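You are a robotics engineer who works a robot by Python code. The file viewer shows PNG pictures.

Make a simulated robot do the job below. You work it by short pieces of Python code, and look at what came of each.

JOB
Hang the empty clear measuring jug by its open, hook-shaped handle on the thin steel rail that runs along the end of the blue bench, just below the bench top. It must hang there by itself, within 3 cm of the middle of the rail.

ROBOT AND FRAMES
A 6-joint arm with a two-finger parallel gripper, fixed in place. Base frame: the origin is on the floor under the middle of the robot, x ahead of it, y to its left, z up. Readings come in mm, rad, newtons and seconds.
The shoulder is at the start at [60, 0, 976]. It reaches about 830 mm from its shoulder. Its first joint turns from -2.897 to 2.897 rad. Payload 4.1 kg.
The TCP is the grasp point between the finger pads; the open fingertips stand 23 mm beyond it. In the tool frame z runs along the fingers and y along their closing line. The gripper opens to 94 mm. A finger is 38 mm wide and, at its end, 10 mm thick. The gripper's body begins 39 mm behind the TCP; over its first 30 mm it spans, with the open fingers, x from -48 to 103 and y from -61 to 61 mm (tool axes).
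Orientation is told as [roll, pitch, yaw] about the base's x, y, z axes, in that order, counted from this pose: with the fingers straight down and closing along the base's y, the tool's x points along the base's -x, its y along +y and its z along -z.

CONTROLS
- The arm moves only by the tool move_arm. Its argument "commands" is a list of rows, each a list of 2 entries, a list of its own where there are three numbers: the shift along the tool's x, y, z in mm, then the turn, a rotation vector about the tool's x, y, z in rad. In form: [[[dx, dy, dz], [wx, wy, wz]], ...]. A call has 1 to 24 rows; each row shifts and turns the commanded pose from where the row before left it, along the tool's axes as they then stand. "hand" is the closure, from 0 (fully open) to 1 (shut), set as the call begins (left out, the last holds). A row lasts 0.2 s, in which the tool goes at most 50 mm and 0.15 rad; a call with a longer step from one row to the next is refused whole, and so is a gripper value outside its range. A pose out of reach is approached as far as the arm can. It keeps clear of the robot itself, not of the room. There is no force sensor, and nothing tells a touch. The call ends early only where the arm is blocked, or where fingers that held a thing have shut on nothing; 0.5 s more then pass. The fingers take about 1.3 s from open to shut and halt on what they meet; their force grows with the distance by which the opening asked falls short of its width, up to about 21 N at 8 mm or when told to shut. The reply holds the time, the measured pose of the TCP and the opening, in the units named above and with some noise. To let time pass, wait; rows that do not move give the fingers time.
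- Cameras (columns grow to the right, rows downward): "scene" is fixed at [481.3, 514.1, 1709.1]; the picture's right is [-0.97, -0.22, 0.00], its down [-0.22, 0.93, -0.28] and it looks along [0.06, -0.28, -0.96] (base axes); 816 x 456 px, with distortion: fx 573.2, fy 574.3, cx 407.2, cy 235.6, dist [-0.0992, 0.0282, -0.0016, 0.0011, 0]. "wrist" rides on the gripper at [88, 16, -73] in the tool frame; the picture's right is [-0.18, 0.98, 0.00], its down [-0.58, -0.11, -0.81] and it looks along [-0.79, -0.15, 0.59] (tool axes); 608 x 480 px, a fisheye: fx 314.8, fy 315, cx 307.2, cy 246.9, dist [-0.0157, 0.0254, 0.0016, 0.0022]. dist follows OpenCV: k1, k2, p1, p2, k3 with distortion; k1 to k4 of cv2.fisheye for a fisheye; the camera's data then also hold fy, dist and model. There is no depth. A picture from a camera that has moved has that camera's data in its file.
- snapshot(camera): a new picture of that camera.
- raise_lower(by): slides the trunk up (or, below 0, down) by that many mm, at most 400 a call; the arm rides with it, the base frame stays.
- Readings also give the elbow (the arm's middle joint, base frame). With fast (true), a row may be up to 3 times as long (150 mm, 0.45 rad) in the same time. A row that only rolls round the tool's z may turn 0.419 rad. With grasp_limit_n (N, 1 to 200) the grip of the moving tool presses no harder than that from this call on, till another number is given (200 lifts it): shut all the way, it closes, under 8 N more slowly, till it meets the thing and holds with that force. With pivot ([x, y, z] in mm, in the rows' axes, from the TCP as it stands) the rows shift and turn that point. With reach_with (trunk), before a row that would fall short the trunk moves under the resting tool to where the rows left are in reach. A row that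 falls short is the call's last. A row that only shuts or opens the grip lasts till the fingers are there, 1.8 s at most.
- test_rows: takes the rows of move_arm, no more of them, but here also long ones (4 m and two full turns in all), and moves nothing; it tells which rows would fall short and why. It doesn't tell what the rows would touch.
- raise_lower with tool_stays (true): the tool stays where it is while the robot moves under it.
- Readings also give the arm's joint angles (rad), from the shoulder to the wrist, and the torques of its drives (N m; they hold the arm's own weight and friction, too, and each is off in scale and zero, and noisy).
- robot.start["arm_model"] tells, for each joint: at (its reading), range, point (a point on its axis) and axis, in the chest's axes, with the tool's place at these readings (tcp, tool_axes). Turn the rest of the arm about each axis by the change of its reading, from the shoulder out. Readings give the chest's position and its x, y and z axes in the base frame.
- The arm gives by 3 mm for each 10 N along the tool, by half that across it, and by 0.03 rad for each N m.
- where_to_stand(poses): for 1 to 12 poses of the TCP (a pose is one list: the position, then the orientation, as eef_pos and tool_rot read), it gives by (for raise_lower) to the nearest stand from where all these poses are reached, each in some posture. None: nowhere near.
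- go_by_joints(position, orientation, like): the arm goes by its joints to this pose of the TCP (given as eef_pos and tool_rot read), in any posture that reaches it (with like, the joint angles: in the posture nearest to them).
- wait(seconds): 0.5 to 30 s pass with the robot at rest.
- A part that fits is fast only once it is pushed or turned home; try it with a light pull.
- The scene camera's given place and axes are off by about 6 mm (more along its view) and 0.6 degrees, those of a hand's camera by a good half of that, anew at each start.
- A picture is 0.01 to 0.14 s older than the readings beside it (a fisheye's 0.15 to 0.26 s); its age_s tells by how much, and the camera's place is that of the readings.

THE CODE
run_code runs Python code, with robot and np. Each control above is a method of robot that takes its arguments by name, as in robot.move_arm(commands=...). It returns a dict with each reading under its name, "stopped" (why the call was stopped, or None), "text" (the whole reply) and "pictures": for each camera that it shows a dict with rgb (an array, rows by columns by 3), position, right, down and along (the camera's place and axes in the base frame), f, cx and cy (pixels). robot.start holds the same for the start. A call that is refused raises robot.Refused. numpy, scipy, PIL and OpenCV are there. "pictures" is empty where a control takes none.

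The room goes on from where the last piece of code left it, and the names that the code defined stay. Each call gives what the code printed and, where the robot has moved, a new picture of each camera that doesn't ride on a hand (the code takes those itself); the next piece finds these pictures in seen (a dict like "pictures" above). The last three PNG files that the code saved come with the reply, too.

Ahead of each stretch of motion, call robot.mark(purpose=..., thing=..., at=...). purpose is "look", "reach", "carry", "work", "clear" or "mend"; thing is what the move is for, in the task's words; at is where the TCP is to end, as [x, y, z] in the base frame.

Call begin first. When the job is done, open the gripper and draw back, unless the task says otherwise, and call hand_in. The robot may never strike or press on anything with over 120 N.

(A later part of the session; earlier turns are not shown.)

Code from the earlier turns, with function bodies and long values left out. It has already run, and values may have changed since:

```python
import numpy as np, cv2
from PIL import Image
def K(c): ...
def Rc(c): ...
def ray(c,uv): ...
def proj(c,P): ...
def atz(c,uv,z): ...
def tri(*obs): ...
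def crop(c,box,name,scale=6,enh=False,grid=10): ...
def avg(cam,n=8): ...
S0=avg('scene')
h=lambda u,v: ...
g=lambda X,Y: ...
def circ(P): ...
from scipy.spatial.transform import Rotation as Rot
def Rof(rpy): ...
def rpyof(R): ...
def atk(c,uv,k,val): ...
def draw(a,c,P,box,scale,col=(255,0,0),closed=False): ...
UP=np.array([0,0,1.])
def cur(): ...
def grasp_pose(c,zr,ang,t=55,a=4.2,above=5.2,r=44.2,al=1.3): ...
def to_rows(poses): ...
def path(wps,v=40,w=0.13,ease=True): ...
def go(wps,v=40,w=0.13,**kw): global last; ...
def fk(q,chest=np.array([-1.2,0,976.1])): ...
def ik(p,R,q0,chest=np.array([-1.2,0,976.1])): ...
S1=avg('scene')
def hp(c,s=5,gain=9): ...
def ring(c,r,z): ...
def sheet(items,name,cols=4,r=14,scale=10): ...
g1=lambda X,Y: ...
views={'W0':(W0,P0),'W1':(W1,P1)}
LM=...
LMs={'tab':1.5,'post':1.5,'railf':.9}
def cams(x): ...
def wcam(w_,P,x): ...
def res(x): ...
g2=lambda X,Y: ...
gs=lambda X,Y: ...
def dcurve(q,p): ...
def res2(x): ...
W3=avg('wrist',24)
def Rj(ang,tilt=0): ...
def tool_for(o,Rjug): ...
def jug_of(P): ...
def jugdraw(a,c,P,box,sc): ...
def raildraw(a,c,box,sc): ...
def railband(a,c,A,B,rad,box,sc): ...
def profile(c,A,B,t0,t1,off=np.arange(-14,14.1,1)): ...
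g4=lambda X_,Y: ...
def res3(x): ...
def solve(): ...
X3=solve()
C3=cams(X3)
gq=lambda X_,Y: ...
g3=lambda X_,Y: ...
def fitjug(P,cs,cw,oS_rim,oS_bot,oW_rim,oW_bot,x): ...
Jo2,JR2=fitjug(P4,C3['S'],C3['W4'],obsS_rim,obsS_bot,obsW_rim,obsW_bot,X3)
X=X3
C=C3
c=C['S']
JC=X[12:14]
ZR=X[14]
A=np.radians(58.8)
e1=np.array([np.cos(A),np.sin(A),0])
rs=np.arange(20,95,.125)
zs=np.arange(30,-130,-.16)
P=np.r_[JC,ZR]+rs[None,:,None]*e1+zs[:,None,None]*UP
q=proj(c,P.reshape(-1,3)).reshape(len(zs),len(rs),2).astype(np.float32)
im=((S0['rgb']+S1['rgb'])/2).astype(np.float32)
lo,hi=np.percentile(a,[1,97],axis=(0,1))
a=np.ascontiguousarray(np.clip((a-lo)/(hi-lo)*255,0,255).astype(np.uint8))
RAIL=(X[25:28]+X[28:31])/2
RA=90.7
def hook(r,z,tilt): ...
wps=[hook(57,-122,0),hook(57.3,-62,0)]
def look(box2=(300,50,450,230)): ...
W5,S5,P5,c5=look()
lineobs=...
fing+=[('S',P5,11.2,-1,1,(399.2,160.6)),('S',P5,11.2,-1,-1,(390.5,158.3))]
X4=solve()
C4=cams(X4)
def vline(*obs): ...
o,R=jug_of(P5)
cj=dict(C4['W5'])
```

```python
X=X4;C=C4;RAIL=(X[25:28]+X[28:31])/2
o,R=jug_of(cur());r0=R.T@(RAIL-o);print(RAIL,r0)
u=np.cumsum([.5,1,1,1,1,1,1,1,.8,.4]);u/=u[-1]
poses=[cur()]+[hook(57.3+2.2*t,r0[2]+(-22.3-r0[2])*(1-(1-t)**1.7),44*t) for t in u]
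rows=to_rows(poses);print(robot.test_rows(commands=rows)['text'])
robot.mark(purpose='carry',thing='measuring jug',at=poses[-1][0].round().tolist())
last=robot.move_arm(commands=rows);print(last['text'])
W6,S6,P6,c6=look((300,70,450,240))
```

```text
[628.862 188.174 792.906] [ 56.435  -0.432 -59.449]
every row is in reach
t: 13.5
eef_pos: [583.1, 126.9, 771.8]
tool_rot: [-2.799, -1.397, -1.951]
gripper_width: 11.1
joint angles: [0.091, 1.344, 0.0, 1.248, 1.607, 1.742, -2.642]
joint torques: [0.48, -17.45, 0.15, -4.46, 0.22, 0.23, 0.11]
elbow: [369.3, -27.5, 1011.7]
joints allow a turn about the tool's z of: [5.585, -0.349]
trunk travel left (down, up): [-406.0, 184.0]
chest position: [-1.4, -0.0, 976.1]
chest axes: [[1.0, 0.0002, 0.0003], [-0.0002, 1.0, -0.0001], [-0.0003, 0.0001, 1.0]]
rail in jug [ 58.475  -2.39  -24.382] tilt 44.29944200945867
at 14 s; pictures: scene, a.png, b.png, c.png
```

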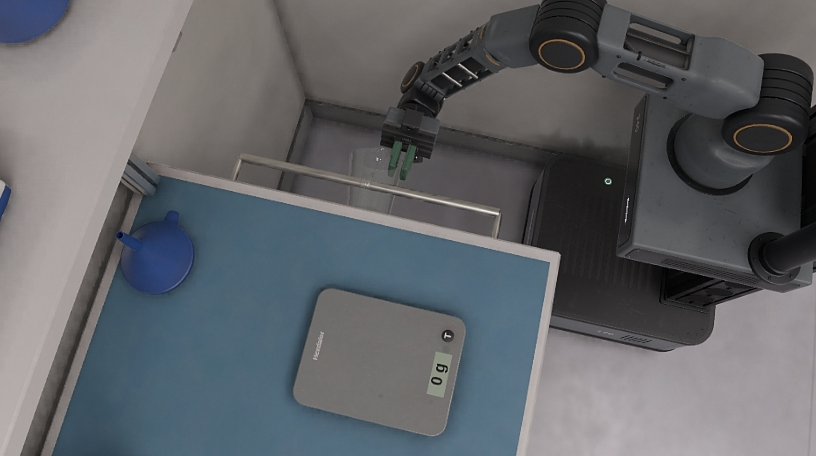

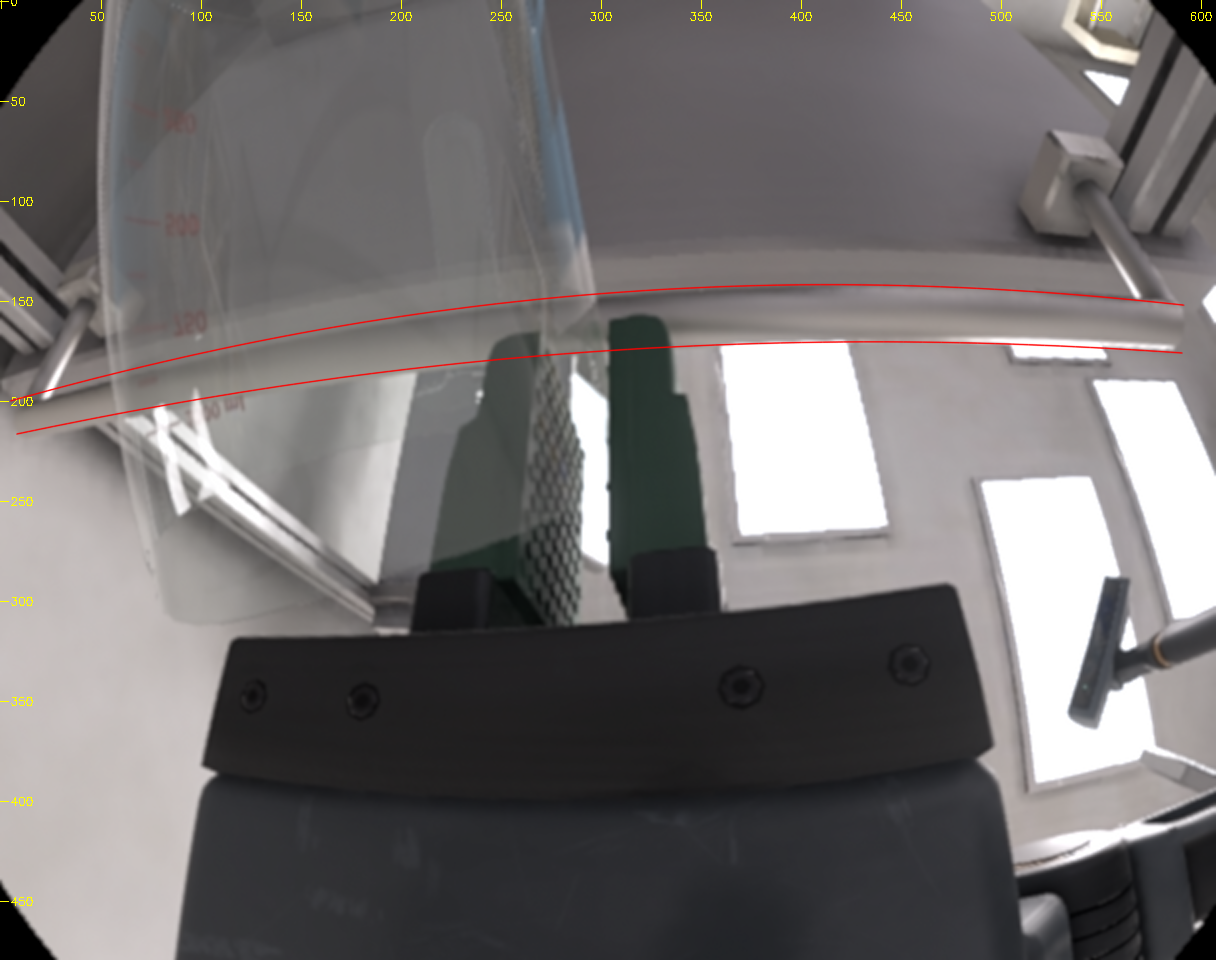

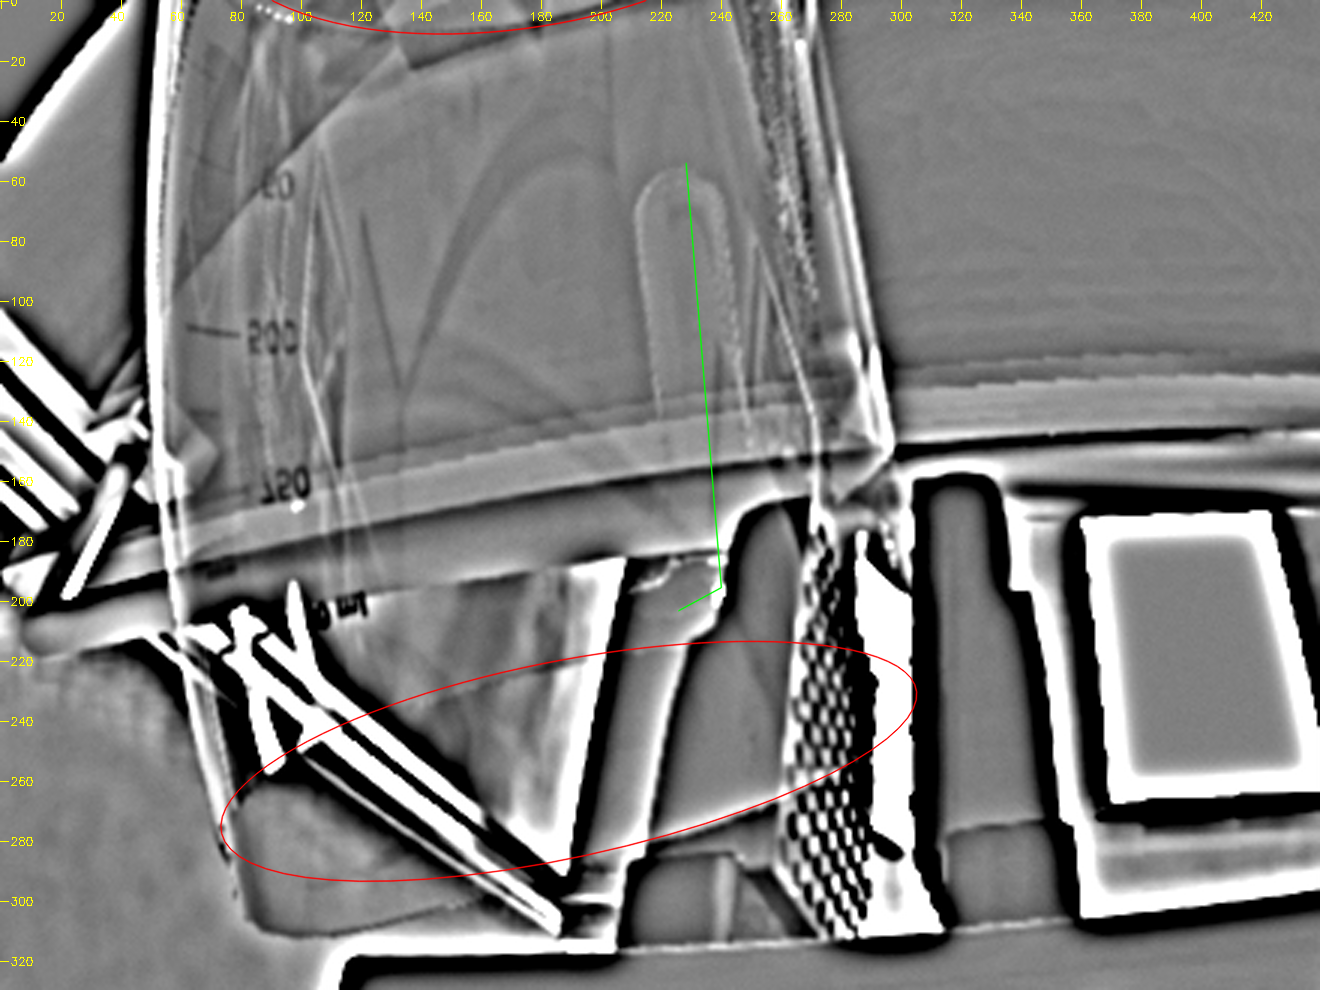

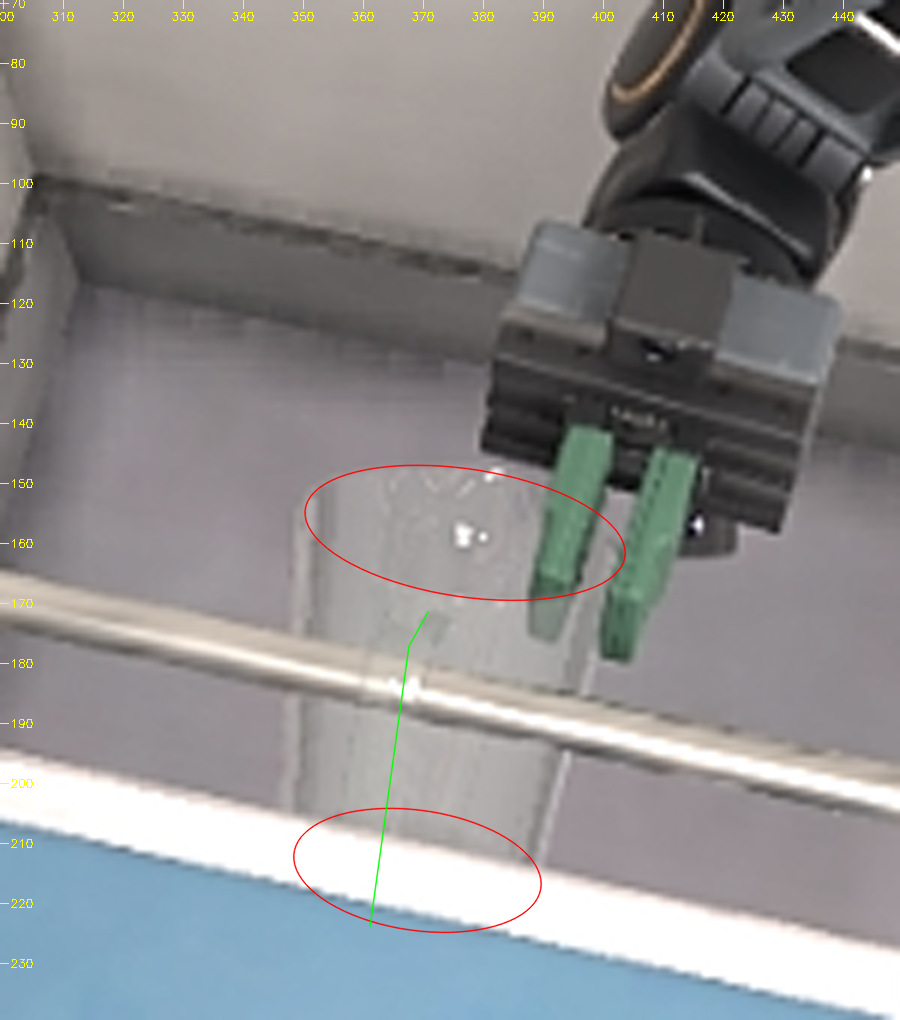

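```python
p,R=cur()
robot.mark(purpose='carry',thing='measuring jug',at=(p-3*UP).round().tolist())
last=robot.move_arm(commands=[[(R.T@[0,0,-2.8]).tolist(),[0,0,0]]]);print(last['text'])
o,Rr=jug_of(cur());print(Rr.T@(RAIL-o))
robot.mark(purpose='clear',thing='measuring jug',at=(p+[-10,-75,55]).round().tolist())
last=robot.move_arm(commands=[[[0,0,0],[0,0,0]]],hand=0.5);print(last['text'])
W7,S7,P7,c7=look((300,70,450,240))
```

```text
t: 14.2
eef_pos: [583.0, 128.2, 769.5]
tool_rot: [-2.794, -1.396, -1.955]
gripper_width: 11.1
joint angles: [0.091, 1.353, 0.0, 1.236, 1.607, 1.742, -2.641]
joint torques: [2.22, -17.42, 0.17, -3.61, -0.07, 0.19, 0.05]
elbow: [370.4, -28.6, 1010.8]
joints allow a turn about the tool's z of: [5.585, -0.349]
trunk travel left (down, up): [-406.0, 184.0]
chest position: [-1.3, 0.1, 976.1]
chest axes: [[1.0, 0.0003, 0.0002], [-0.0003, 1.0, -0.0003], [-0.0002, 0.0003, 1.0]]
[ 59.066  -2.568 -21.872]
t: 15.1
eef_pos: [583.1, 127.2, 767.1]
tool_rot: [-2.824, -1.404, -1.923]
gripper_width: 46.8
joint angles: [0.094, 1.353, 0.0, 1.239, 1.602, 1.738, -2.637]
joint torques: [-0.19, -20.42, 0.02, -4.88, 0.82, 0.64, 0.0]
elbow: [370.7, -27.6, 1007.6]
joints allow a turn about the tool's z of: [5.585, -0.349]
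trunk travel left (down, up): [-406.0, 184.0]
chest position: [-1.2, -0.0, 976.1]
chest axes: [[1.0, -0.0005, 0.0], [0.0005, 1.0, -0.0001], [0.0, 0.0001, 1.0]]
rail in jug [ 61.758  -2.445 -20.18 ] tilt 44.01745306092858
at 16 s; pictures: scene, a.png, b.png, c.png
```

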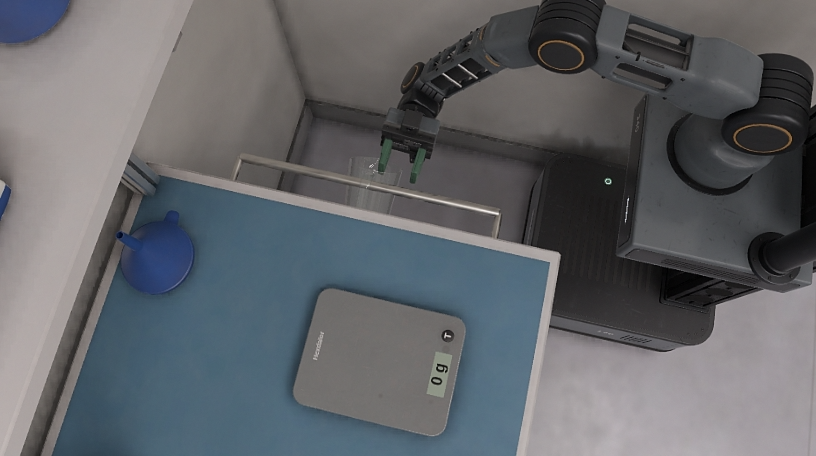

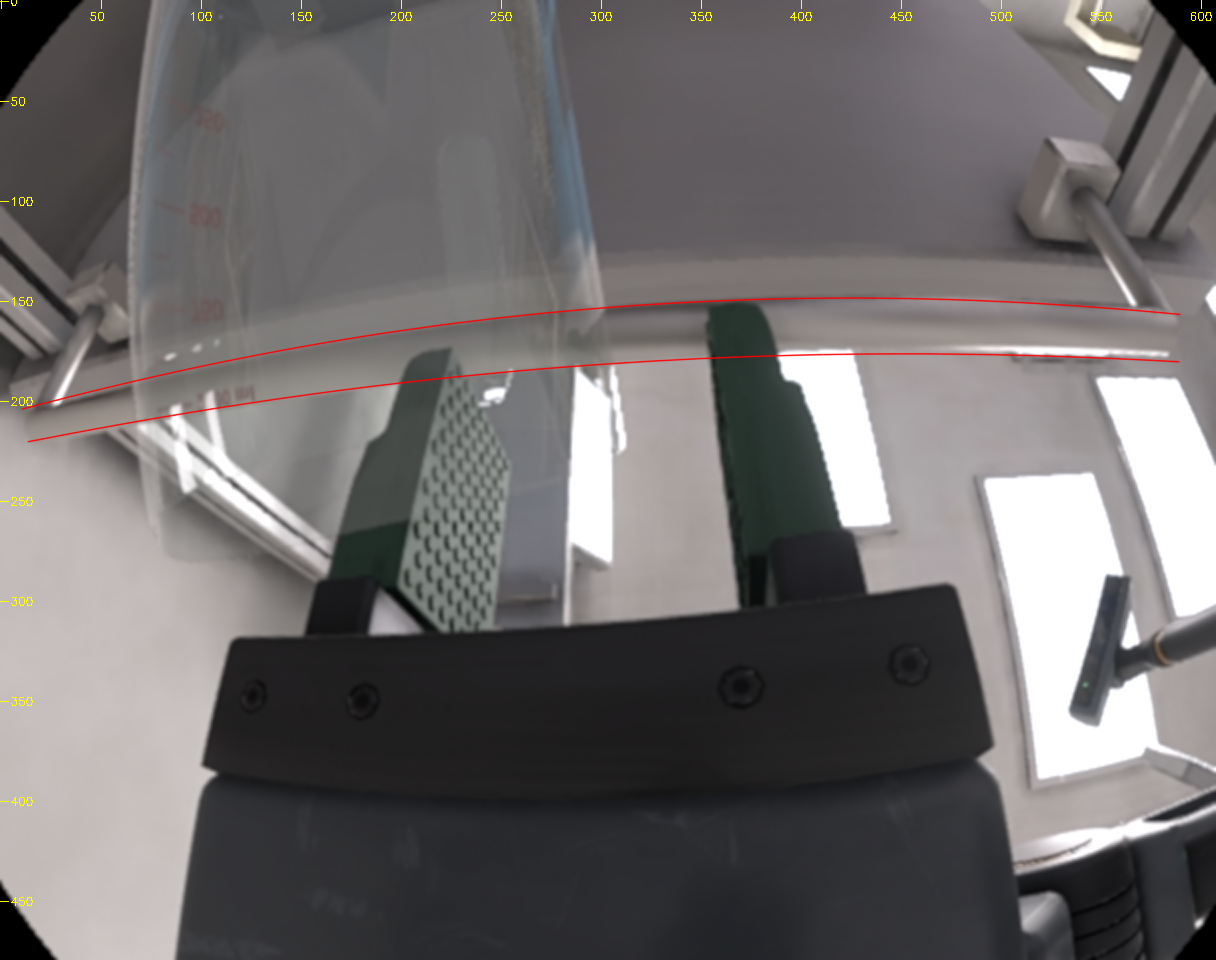

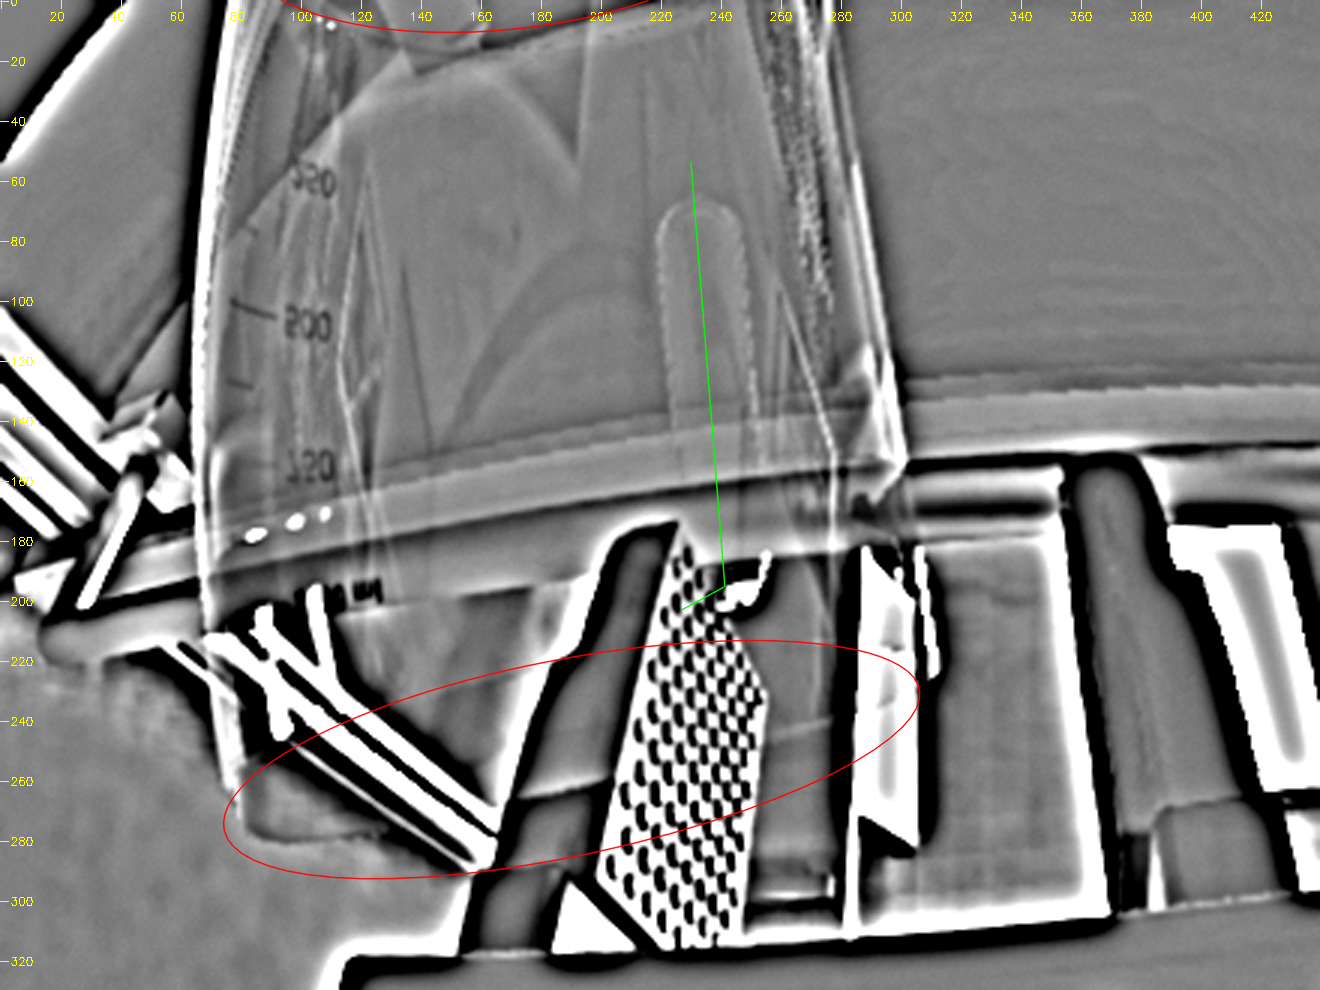

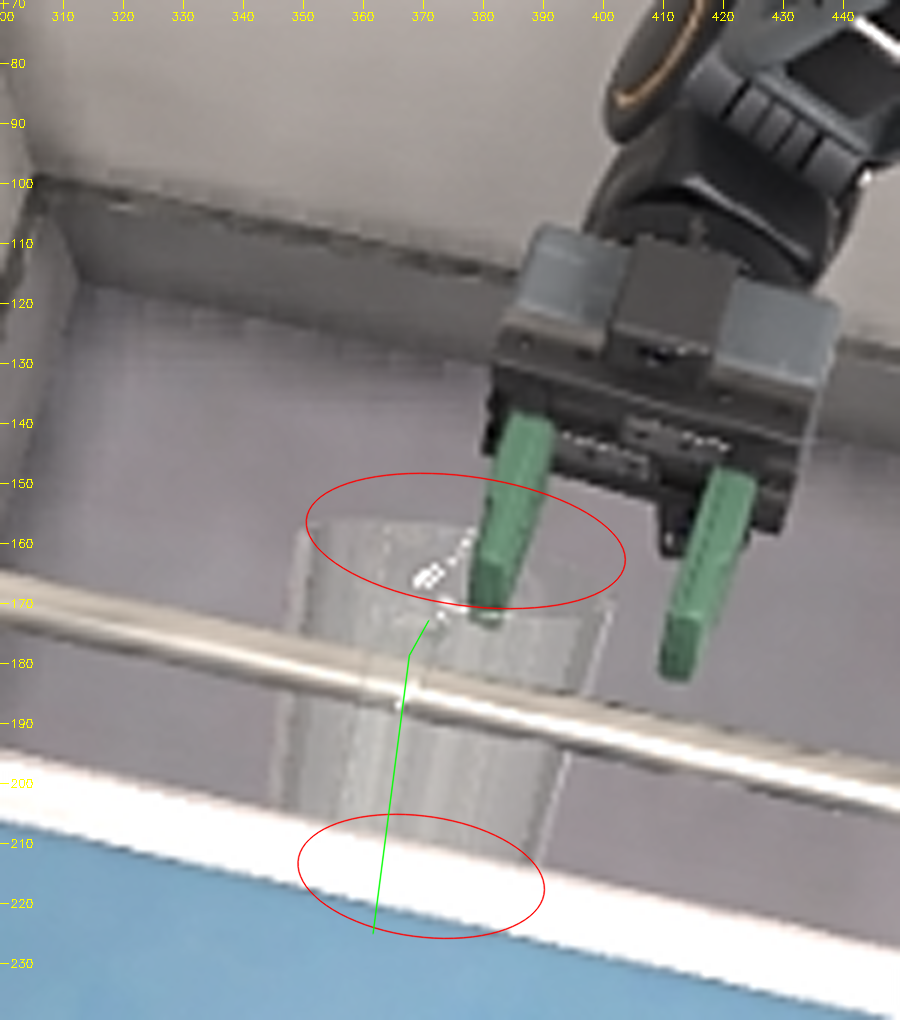

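```python
p,R=cur()
wps=[(p+[0,-32,26],Rot.from_euler('x',-5,degrees=True).as_matrix()@R),(p+[-15,-100,95],Rot.from_euler('x',-35,degrees=True).as_matrix()@R)]
print(robot.test_rows(commands=to_rows(path([cur()]+wps,32)))['text'])
robot.mark(purpose='clear',thing='measuring jug',at=wps[-1][0].round().tolist())
go(wps,v=32,hand=0)
Sa=avg('scene',8)
last=robot.wait(seconds=2)
W8=avg('wrist',16);S8=avg('scene',16);P8=cur();c8=wcam(W8,P8,X)
a=crop(np.clip(W8['rgb']*1.4,0,255),(0,0,608,480),None,2,grid=50)
q=(proj(c8,RAIL)[0]+.5)*2;cv2.drawMarker(a,(int(q[0]),int(q[1])),(255,0,0),cv2.MARKER_CROSS,10,1);Image.fromarray(a).save('a.png')
box=(220,120,520,250)
a=crop(np.clip(S8['rgb']*1.7,0,255),box,None,4,grid=20)
for dx in(-30,30): draw(a,C['S'],[RAIL+[dx,-12,0],RAIL+[dx,12,0]],box,4)
Image.fromarray(a).save('b.png')
print(np.abs(Sa['rgb']-S8['rgb'])[150:215,345:405].mean(),np.abs(Sa['rgb']-S8['rgb'])[150:190,430:490].mean())
```

```text
every row is in reach
7 rows
t: 17.9
eef_pos: [566.4, 25.6, 863.1]
tool_rot: [-0.153, -1.108, 1.698]
gripper_width: 93.8
joint angles: [0.26, 0.841, 0.0, 1.531, 1.1, 1.389, -2.456]
joint torques: [-0.39, -18.1, 0.07, -5.91, 0.92, 0.43, 0.02]
elbow: [308.1, -64.1, 1155.7]
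joints allow a turn about the tool's z of: [5.411, -0.524]
trunk travel left (down, up): [-406.0, 184.0]
chest position: [-1.2, -0.1, 976.1]
chest axes: [[1.0, 0.0, 0.0], [0.0, 1.0, 0.0], [0.0, 0.0, 1.0]]
err [-1.7 -1.6  1. ] [-0.005 -0.003 -0.008]
0.79981303 0.26247397
at 20 s; pictures: scene, a.png, b.png
```

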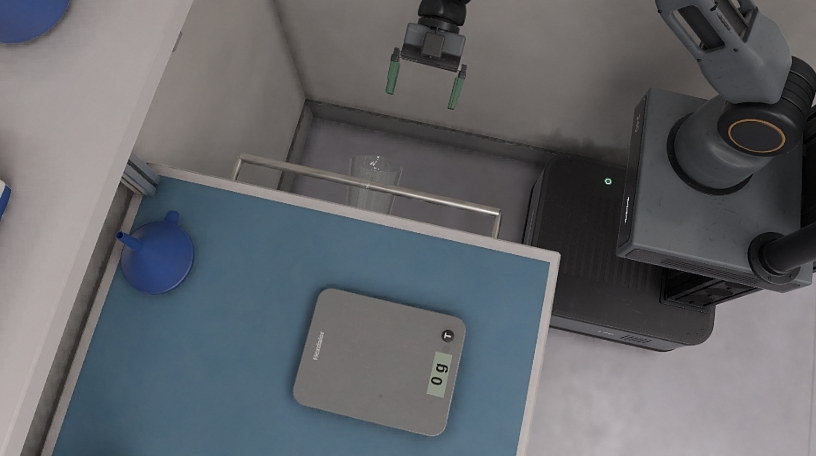

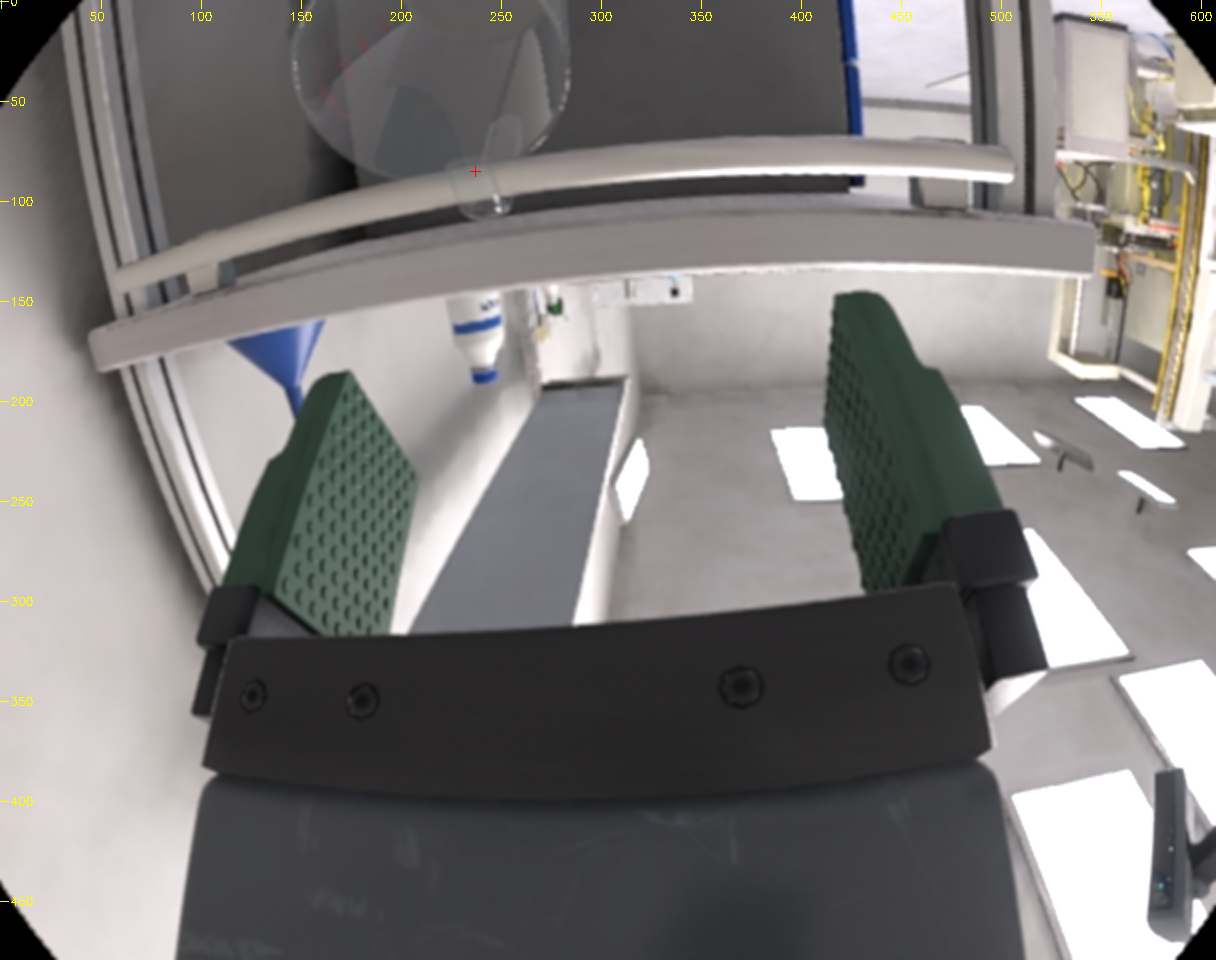

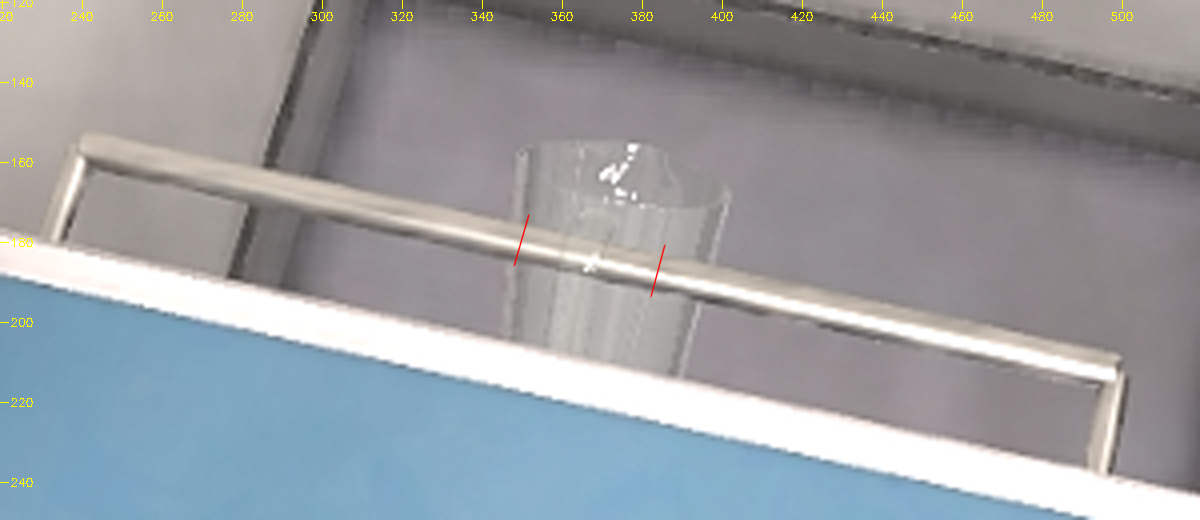

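```python
prev=W8
for t in(3,.7):
    last=robot.wait(seconds=t);Wn=avg('wrist',12)
    f=lambda w:hp(w,3,6)[0:110,135:295,0].astype(np.float32)
    print(np.abs(Wn['rgb']-prev['rgb'])[0:75,140:290].mean(),np.abs(Wn['rgb']-prev['rgb'])[0:60,300:410].mean(),cv2.phaseCorrelate(f(prev)[:65],f(Wn)[:65]));prev=Wn
Image.fromarray(np.hstack([crop(np.clip(w['rgb']*1.8,0,255),(135,0,295,125),None,4,grid=20) for w in(W8,Wn)])).save('a.png')
```

```text
0.25453952 0.23597746 ((-0.031634247541703076, 0.019436974264863238), 0.9695554185244772)
0.3171753 0.25367847 ((-0.01972492218206412, 0.03439334009082273), 0.9487433302733633)
at 24 s; pictures: scene, a.png
```

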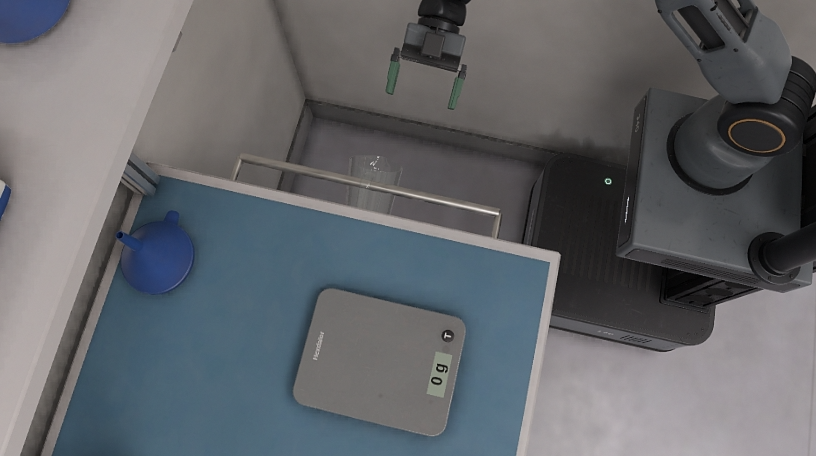

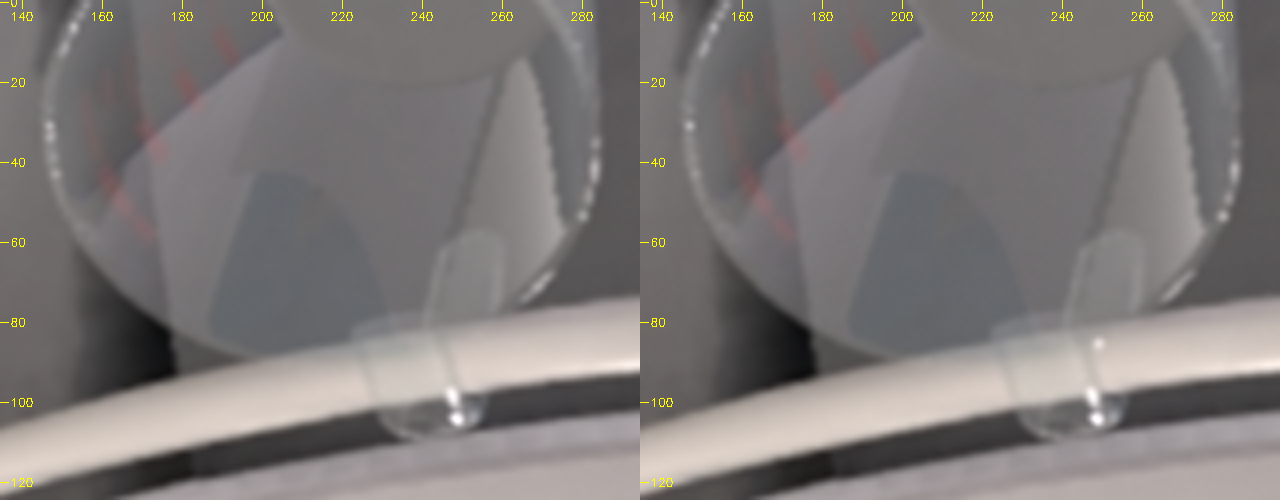

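Request:
hand_in()

```text
Handed in.
```

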